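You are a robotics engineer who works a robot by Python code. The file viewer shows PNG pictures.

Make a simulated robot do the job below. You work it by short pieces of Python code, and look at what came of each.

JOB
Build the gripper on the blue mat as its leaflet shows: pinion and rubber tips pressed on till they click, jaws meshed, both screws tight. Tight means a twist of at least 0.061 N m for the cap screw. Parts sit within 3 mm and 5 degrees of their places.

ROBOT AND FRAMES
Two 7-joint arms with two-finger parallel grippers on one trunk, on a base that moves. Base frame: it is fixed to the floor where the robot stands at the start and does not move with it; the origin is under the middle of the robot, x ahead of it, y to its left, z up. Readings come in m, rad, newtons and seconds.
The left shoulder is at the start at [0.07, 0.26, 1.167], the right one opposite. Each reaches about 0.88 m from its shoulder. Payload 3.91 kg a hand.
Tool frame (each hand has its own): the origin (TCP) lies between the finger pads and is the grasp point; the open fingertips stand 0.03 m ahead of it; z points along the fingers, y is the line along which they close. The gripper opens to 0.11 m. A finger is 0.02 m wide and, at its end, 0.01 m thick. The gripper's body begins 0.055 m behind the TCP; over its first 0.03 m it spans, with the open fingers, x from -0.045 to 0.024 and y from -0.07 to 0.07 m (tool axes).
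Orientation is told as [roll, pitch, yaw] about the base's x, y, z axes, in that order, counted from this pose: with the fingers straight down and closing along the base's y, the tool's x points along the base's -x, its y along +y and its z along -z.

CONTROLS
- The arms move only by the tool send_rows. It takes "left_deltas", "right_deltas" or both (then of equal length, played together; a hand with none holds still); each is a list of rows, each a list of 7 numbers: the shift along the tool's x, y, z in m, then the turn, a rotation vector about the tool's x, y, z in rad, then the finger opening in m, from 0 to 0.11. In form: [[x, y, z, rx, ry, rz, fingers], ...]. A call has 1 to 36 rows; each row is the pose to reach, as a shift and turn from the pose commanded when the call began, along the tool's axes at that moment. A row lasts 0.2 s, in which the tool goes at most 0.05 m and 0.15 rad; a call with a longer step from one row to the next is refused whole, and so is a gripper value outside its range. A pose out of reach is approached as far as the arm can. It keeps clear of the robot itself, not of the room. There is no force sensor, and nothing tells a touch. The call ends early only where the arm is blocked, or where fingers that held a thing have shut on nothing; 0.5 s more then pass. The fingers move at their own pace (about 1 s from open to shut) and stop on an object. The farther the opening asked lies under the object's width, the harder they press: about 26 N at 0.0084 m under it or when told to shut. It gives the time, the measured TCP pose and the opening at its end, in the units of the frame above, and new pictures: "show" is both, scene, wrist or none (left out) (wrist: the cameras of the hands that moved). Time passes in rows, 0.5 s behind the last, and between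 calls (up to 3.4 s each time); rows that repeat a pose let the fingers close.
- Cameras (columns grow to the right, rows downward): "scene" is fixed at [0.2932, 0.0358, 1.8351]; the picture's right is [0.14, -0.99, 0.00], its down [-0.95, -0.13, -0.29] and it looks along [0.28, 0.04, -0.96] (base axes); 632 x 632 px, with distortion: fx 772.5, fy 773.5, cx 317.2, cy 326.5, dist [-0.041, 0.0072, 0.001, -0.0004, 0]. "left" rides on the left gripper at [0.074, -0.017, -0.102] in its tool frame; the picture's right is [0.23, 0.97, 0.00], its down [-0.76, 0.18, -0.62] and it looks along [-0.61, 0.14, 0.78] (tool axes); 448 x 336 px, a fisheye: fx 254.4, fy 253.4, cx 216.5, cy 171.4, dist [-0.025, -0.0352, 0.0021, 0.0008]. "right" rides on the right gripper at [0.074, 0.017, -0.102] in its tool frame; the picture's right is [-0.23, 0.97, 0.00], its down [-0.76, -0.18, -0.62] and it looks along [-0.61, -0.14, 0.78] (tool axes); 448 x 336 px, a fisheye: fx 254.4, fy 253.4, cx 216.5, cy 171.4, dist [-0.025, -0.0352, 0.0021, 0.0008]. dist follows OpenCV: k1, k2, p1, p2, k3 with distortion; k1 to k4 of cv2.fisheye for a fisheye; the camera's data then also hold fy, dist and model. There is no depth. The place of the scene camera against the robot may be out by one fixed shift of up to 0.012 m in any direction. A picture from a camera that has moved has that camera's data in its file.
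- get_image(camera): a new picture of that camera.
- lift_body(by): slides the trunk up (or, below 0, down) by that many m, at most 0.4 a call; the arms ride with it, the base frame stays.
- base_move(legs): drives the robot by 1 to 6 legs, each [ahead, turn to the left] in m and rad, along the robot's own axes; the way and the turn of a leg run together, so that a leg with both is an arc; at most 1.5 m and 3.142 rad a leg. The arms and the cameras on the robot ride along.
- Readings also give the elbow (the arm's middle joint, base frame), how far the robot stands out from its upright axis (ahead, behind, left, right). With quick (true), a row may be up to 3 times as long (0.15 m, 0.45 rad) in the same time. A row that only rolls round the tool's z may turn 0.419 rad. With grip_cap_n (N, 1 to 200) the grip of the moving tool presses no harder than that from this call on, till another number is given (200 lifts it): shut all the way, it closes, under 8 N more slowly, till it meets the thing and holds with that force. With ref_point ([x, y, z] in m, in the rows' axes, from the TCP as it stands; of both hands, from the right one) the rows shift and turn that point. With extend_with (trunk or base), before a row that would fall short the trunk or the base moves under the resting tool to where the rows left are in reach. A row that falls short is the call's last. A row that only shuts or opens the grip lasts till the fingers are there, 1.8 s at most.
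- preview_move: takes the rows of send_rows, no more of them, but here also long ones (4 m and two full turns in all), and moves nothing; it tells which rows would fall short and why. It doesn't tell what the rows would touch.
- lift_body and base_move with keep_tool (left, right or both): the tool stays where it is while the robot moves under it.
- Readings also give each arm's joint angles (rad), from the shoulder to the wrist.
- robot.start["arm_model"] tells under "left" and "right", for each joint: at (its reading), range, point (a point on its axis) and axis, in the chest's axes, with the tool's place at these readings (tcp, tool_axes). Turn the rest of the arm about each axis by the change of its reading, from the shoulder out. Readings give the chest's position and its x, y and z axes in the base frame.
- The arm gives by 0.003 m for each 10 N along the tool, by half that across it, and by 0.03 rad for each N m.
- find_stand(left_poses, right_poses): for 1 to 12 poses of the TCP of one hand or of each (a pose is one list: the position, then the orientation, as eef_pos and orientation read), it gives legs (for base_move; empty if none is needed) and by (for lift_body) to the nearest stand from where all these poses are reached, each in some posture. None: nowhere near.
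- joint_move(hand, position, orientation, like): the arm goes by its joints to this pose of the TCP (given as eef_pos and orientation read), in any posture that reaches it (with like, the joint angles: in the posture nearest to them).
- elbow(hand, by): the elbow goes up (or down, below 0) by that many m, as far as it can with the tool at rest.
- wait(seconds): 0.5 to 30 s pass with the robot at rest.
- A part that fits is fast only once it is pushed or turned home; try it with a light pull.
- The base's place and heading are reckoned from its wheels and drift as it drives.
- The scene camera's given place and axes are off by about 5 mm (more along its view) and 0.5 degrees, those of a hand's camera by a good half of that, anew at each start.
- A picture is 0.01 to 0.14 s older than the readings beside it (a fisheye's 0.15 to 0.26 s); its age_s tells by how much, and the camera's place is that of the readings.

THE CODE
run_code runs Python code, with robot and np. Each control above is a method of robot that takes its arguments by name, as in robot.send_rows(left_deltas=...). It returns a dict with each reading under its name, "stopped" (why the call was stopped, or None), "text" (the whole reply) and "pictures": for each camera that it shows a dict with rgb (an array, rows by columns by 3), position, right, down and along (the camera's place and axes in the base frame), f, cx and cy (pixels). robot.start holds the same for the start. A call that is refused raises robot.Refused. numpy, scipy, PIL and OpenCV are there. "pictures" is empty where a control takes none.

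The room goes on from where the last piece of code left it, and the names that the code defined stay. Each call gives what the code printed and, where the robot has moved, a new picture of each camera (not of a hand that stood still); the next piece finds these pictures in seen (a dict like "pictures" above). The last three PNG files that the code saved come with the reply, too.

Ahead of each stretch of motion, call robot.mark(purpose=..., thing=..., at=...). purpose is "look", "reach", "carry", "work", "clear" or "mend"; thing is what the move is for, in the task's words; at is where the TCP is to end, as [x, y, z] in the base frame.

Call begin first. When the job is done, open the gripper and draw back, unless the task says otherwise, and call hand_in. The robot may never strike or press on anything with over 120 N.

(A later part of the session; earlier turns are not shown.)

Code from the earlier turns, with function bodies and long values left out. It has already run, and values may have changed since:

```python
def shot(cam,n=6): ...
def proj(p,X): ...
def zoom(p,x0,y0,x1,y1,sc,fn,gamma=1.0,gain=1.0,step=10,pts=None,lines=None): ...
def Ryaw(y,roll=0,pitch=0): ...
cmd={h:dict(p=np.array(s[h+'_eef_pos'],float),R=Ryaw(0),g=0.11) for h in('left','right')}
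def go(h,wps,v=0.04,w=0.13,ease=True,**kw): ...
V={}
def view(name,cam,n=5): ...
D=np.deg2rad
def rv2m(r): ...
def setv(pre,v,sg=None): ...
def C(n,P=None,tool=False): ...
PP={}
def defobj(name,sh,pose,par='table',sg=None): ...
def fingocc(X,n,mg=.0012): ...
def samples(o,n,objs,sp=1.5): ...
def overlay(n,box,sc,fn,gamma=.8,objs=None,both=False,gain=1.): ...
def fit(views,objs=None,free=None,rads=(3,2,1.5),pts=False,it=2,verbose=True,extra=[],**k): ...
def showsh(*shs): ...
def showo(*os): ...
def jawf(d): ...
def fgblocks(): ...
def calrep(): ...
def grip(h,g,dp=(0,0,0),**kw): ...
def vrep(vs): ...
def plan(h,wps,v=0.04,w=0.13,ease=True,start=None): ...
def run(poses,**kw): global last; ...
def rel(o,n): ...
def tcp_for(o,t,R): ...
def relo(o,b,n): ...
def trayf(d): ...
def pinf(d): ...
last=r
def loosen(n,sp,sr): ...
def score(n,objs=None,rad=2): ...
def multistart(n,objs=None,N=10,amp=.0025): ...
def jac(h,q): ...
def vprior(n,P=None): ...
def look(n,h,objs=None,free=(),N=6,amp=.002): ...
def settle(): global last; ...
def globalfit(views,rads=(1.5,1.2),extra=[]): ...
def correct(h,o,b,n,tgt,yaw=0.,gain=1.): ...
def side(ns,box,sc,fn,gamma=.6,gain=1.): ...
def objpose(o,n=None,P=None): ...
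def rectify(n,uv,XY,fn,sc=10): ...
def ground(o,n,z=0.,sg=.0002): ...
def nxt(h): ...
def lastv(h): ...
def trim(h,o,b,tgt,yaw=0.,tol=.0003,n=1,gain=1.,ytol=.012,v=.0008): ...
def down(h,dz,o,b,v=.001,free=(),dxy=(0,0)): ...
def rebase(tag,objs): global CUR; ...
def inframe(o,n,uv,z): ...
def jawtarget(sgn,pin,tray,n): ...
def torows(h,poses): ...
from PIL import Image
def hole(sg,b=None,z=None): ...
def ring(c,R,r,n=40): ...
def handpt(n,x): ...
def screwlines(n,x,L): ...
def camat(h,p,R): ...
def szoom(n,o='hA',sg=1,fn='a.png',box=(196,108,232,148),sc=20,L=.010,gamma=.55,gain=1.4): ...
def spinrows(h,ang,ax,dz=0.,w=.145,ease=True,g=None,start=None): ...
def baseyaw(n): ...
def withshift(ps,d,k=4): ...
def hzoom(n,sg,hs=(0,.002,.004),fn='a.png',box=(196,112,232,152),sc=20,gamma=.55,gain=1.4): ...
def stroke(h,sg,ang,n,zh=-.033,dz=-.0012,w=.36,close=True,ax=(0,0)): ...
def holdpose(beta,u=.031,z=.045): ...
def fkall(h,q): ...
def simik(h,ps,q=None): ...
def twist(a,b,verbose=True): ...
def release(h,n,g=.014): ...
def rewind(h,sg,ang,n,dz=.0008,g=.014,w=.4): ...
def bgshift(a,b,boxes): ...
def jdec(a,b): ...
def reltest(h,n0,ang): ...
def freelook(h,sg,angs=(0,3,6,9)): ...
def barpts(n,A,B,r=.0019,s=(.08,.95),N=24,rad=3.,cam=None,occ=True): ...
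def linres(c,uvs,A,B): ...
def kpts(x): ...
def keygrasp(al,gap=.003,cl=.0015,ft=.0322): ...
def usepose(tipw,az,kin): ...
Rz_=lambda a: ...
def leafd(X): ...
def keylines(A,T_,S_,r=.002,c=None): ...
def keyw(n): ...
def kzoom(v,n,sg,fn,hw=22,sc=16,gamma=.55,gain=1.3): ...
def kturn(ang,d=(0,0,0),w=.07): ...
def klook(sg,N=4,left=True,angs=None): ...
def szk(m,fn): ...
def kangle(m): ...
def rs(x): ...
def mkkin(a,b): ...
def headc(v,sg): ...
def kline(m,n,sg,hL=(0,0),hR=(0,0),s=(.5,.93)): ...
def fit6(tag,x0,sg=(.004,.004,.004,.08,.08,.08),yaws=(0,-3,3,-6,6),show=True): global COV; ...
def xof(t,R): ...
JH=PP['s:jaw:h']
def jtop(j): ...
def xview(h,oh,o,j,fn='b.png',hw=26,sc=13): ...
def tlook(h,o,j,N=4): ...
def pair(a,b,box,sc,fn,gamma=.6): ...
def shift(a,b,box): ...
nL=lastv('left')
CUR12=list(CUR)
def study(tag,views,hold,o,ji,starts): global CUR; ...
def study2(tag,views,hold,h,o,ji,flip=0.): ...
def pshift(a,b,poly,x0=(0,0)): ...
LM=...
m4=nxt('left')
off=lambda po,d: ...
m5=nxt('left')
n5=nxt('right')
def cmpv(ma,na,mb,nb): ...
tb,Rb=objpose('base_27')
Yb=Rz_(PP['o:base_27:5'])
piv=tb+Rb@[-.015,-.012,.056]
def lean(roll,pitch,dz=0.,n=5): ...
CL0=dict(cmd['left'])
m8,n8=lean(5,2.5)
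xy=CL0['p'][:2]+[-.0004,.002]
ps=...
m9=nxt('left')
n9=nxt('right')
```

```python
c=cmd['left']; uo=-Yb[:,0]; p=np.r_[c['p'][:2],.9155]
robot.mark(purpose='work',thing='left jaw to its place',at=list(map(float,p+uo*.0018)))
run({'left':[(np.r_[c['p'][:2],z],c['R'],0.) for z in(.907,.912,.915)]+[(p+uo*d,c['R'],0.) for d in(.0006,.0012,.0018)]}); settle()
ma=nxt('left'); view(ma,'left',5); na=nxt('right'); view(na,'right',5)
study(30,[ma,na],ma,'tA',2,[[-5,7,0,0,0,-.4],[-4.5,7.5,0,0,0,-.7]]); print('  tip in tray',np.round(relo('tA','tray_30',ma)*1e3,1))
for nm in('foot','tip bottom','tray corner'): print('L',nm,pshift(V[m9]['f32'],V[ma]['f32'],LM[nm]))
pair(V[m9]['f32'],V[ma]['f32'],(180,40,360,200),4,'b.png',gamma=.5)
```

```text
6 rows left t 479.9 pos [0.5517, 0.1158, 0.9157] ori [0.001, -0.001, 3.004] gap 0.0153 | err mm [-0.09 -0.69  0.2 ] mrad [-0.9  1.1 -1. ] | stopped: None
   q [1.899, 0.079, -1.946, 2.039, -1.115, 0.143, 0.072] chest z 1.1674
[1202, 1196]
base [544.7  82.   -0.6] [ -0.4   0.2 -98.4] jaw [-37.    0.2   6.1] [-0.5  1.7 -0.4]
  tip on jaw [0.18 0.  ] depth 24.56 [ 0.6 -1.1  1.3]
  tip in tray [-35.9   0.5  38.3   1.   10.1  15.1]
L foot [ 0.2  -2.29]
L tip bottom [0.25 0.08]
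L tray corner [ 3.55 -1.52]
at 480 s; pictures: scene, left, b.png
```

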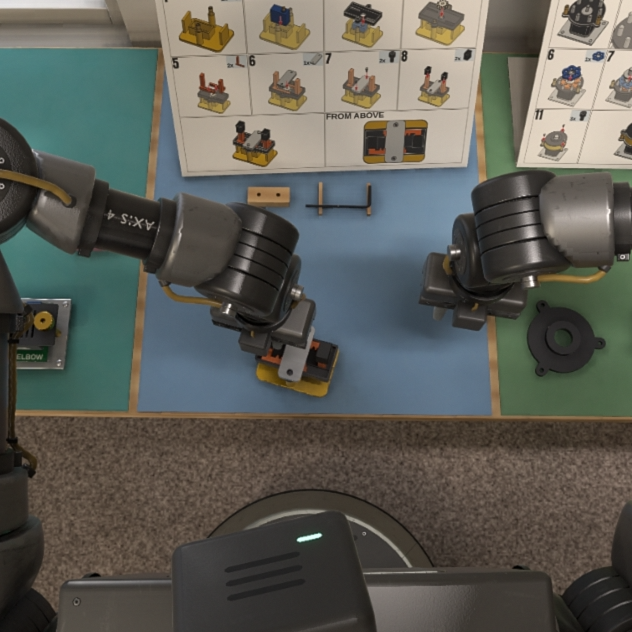

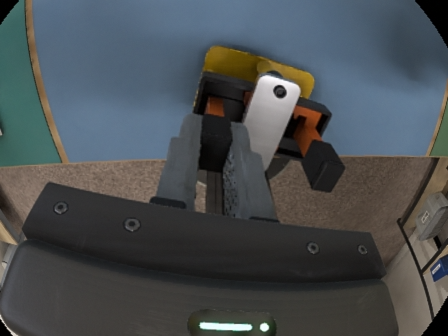

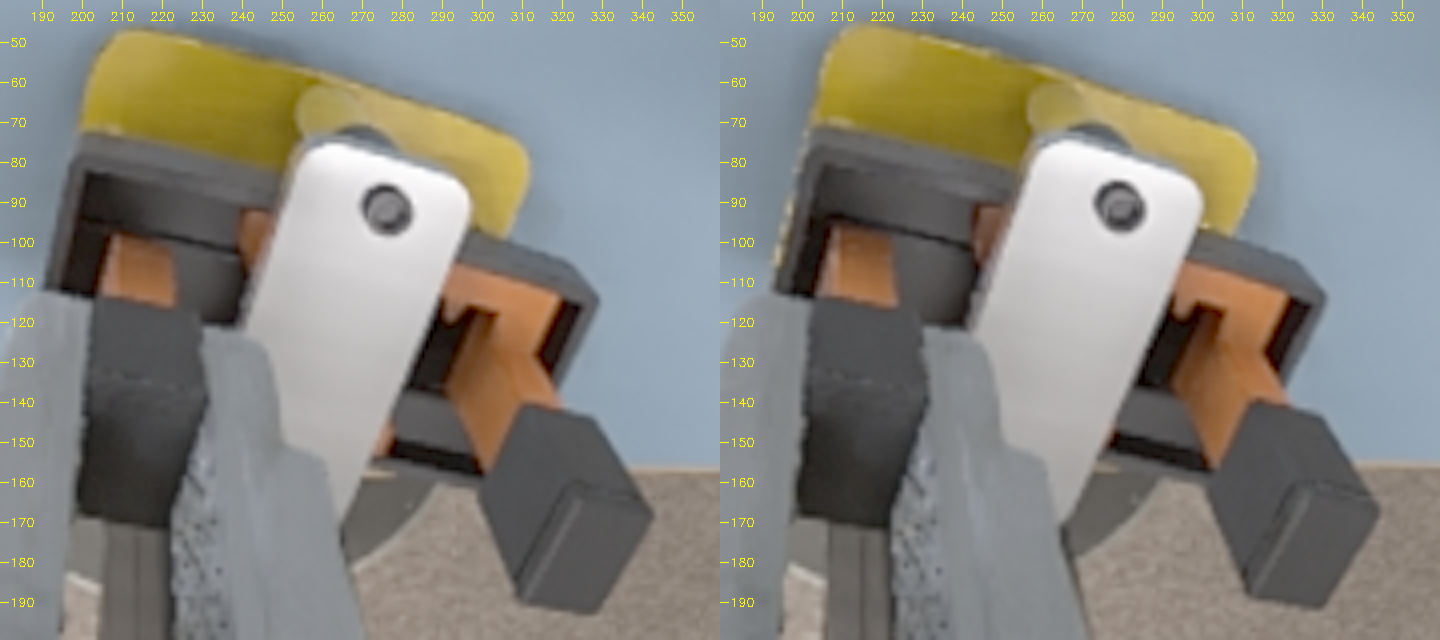

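```python
c=cmd['left']; xy=c['p'][:2].copy(); wl=np.array([.60,.27,.96])
robot.mark(purpose='clear',thing='rubber tip on left jaw',at=list(map(float,wl)))
run({'left':[(c['p'],c['R'],.032)]})
assert last['left_finger_gap']>.028
go('left',[(np.r_[xy,.955],None,None),(np.r_[xy+[.015,.03],.965],None,None),(wl,Ryaw(D(178)),None)],v=.025); settle()
CUR=list(CUR12); rebase(40,CUR); COV=CUR[4]; JP,JQ=CUR[2],CUR[3]
defobj('tP_40','tip',[0,0,JH-.022,0,0,0],par=JP,sg=[.0005,.0005,.003,.03,.03,.04]); setv('o:tQ_40',[0,0,JH-.022,0,0,0],[.0005,.0005,.003,.03,.03,.04]); CUR=CUR+['tP_40']
setv('o:base_40',[.5447,.082,0,0,0,D(-98.4)],[.003,.003,1e-6,1e-6,1e-6,.03])
look('S21','scene',objs=CUR,free=(CUR[0],)); look(nxt('right'),'right'); look(nxt('left'),'left')
vs=['S21',lastv('right'),lastv('left')]
fit(vs,free=lambda k:k.startswith(('o:tQ_40:','o:tP_40:','o:'+JP+':','o:'+JQ+':','v:'+vs[1]+':','v:'+vs[2]+':')),rads=(2,1.5,1.2),verbose=False); showo(*CUR); print('depths',(JH-PP['o:tP_40:2'])*1e3,(JH-PP['o:tQ_40:2'])*1e3)
uv=proj(C(vs[1]),objpose(COV)[0])[0]; overlay(vs[1],(max(0,int(uv[0]-65)),int(uv[1]-65),int(uv[0]+65),int(uv[1]+65)),5,'a.png',gamma=.6,both=True); overlay(vs[2],(295,105,425,235),5,'b.png',gamma=.6,both=True); overlay('S21',(245,310,355,410),6,'c.png',gamma=.7,both=True)
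```

```text
1 rows left t 480.9 pos [0.5516, 0.1169, 0.9163] ori [0.001, -0.001, 3.004] gap 0.0324 | err mm [-0.19  0.41  0.8 ] mrad [-0.9  1.1 -1. ] | stopped: None
   q [1.897, 0.079, -1.948, 2.037, -1.115, 0.141, 0.072] chest z 1.1674
12 rows left t 483.4 pos [0.5988, 0.2698, 0.9585] ori [0.001, 0.0, 3.103] gap 0.0324 | err mm [-1.2 -0.2 -1.5] mrad [-1.   0.  -3.7] | stopped: None
   q [2.011, 0.445, -2.037, 1.991, -1.168, 0.255, -0.257] chest z 1.1671
S21/base_40 163 0.30; S21/tray_40 220 0.18; S21/jawP_40 39 0.27; S21/jawQ_40 23 0.38; S21/cover_40 127 0.14; S21/tQ_40 42 0.25; S21/tP_40 54 0.23
base_40 [545.19  81.86   0.  ] deg [ -0.    -0.   -98.43] sd [0.05 0.05 0.   0.   0.   1.55]
scores [524, 524, 524, 518, 297, 271]
R126/base_40 116 0.27; R126/tray_40 111 0.56; R126/jawP_40 59 0.44; R126/jawQ_40 71 0.44; R126/cover_40 89 0.38; R126/tQ_40 76 0.30; R126/tP_40 77 0.30
R126 tool [ 600.98 -108.81  955.18] [  0.06   0.22 178.04] off [ 0.98  1.19  0.18 -1.17 -3.87  0.73] prior [ 0.65  1.06  0.05  2.23 -2.07 -0.55]
scores [544, 543, 543, 543, 542, 344]
L127/base_40 92 0.37; L127/tray_40 151 0.26; L127/jawP_40 53 0.27; L127/jawQ_40 51 0.40; L127/cover_40 82 0.29; L127/tQ_40 71 0.43; L127/tP_40 85 0.37
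L127 tool [599.73 269.61 960.01] [ -0.14   0.05 177.77] off [-0.27 -0.39  0.01  2.33 -1.01 -3.93] prior [-0.49  0.32 -0.64  0.27 -0.6  -2.5 ]
base_40 [545.19  81.86   0.  ] deg [ -0.    -0.   -98.43] sd [0.05 0.05 0.   0.   0.   1.55]
tray_40 [ 0.29  0.11 41.26] deg [ 0.01  0.02 -0.26] sd [0. 0. 0. 0. 0. 0.]
jawP_40 [-36.48  -0.01   4.83] deg [-0.05  0.05 -0.72] sd [0.16 0.13 0.2  4.44 4.66 8.18]
jawQ_40 [36.   -0.27  4.92] deg [ -0.05   0.03 180.25] sd [0.18 0.15 0.19 4.51 4.27 6.22]
cover_40 [ 0.19 -0.33 56.41] deg [ 0.16 -0.55 89.81] sd [0. 0. 0. 0. 0. 0.]
tQ_40 [-0.25  0.   34.79] deg [0.18 0.12 0.91] sd [ 0.24  0.22  0.22  9.94 10.21 12.96]
tP_40 [ 0.08 -0.53 34.81] deg [-0.44 -0.48  1.16] sd [ 0.23  0.21  0.24 10.02  9.84 13.6 ]
depths 21.953926405142347 21.97601721256045
at 484 s; pictures: scene, left, a.png, b.png, c.png
```

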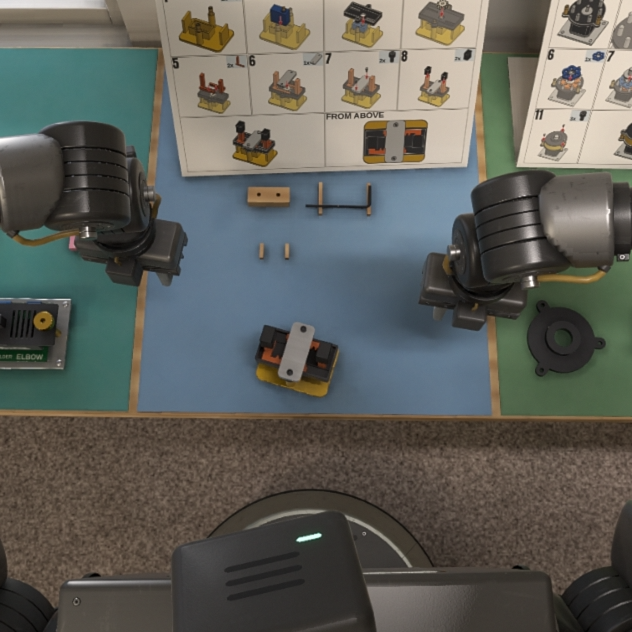

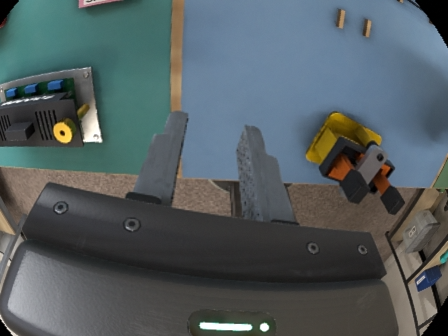

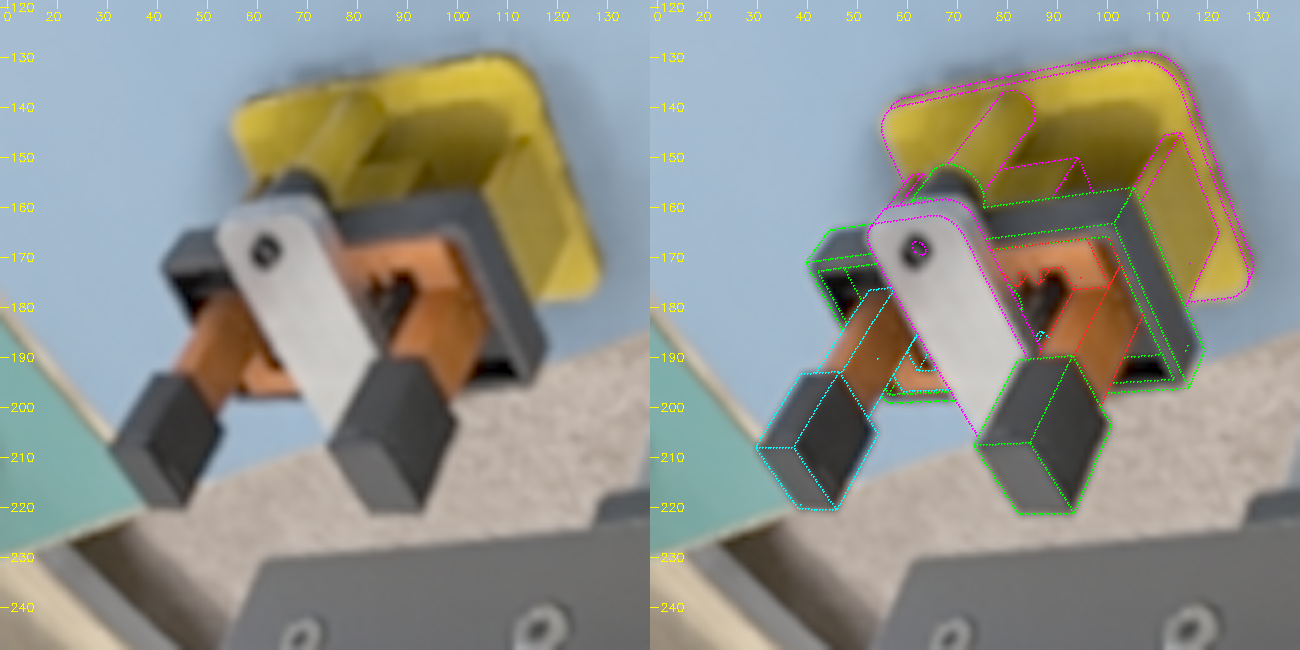

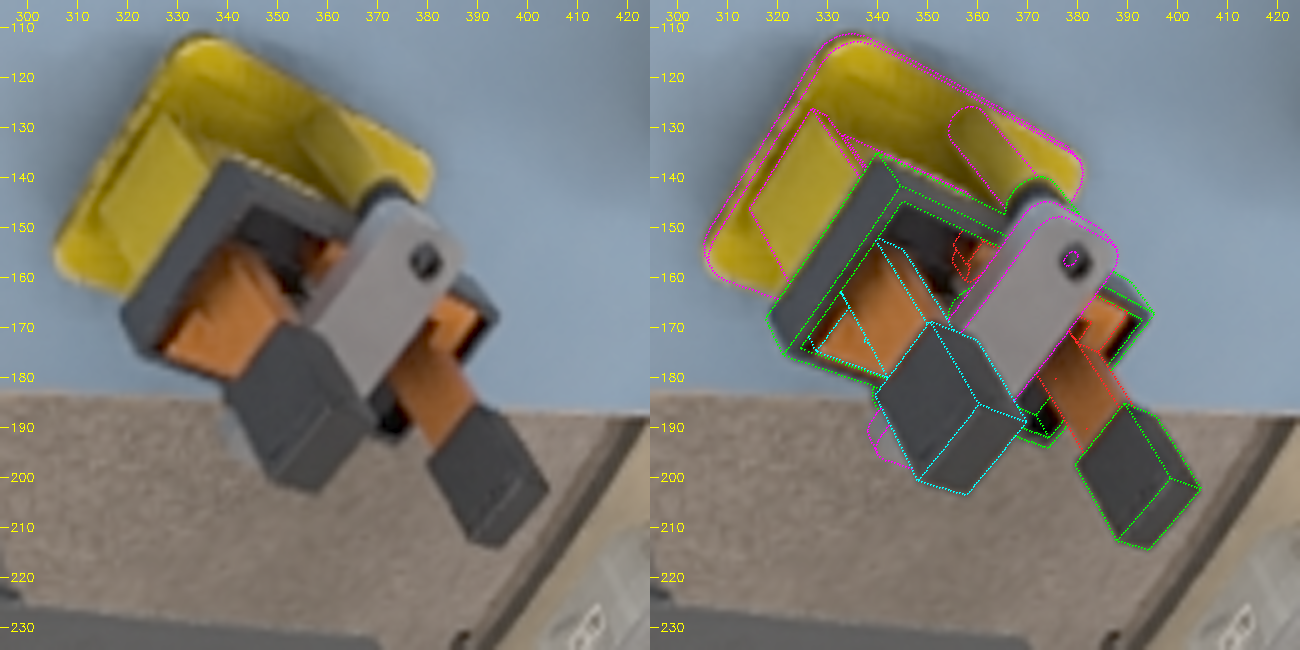

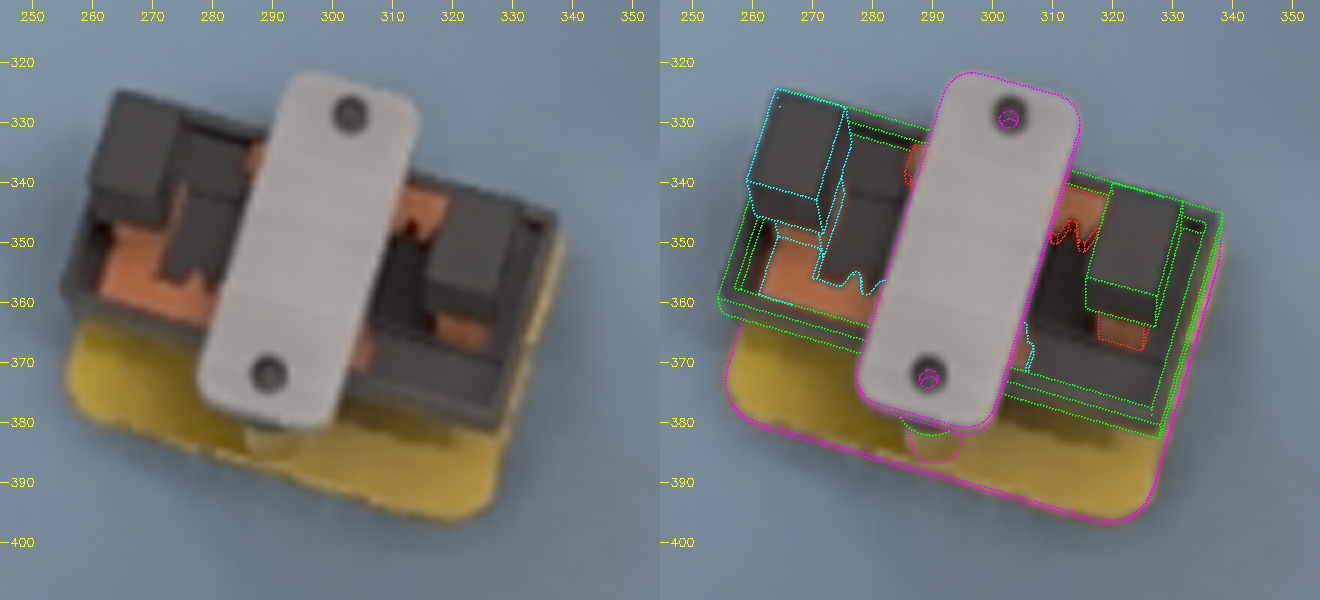

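```python
a=V['S0']['f32']; b=V['S21']['f32']
Image.fromarray(np.clip(np.hstack([a,b]),0,255).astype(np.uint8)).save('a.png')
print(np.round(V['S0']['position'],3),np.round(V['S21']['position'],3)); showo('base0','block','rest1','rest2')
V['S21']['objs']=CUR+['block','rest1','rest2']; overlay('S21',(235,165,395,275),7,'b.png')
```

```text
[0.293 0.036 1.835] [0.293 0.036 1.835]
base0 [548.82  74.77   0.  ] deg [  0.     0.   -93.67] sd [0.26 0.2  0.   0.   0.   1.44]
block [782.78 157.     0.  ] deg [  0.     0.   -83.02] sd [0.04 0.06 0.   0.   0.   1.53]
rest1 [791.9   82.42  -0.  ] deg [ 0.   -0.    6.95] sd [0.06 0.02 0.   0.   0.   1.35]
rest2 [800.86  12.96   0.  ] deg [ 0.   -0.    6.69] sd [0.12 0.04 0.   0.   0.   2.7 ]
at 484 s; pictures: a.png, b.png
```

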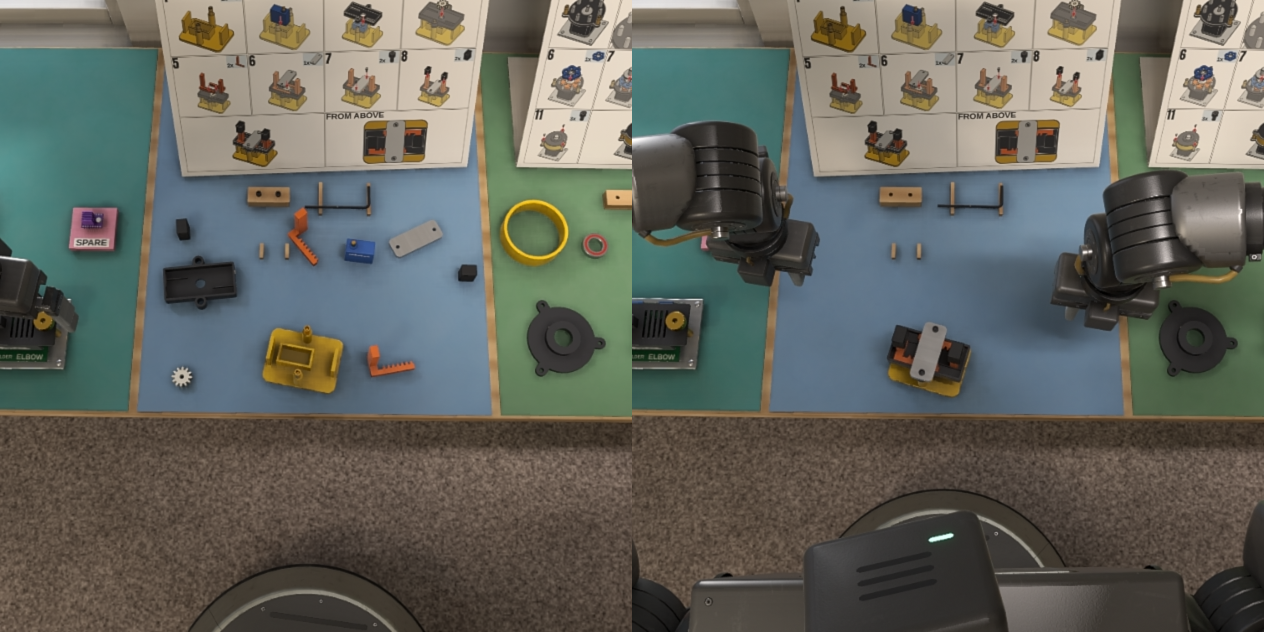

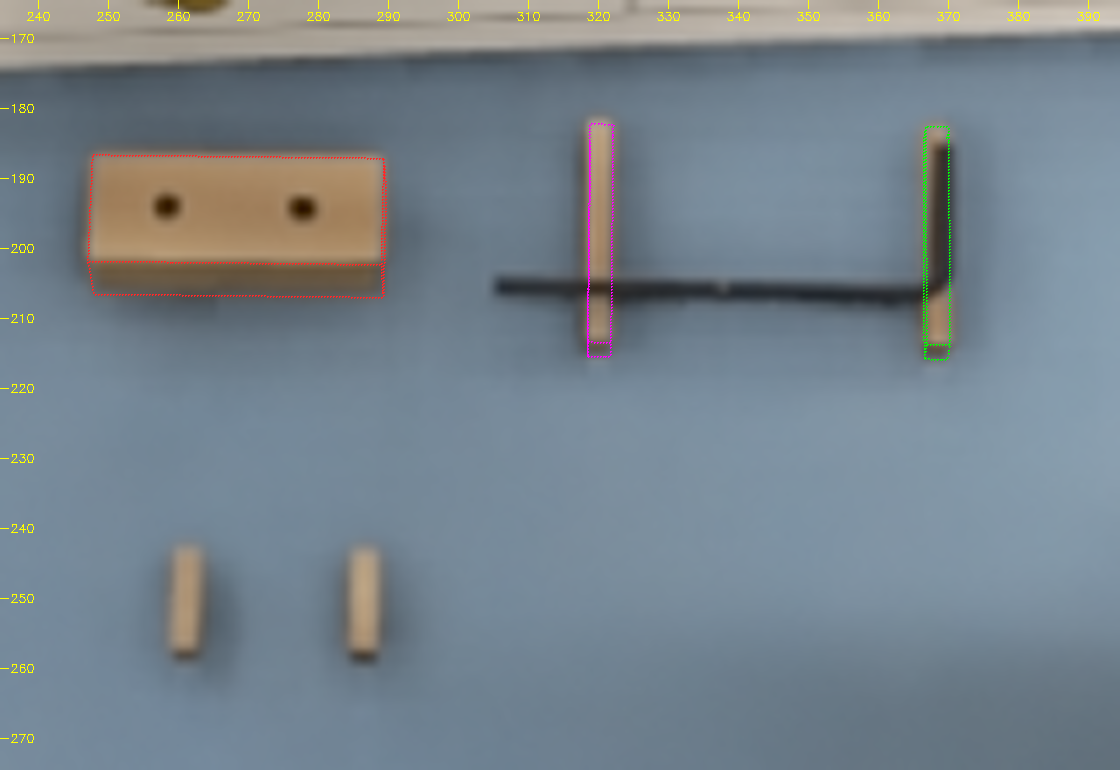

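Request:
hand_in()

```text
Handed in.
```

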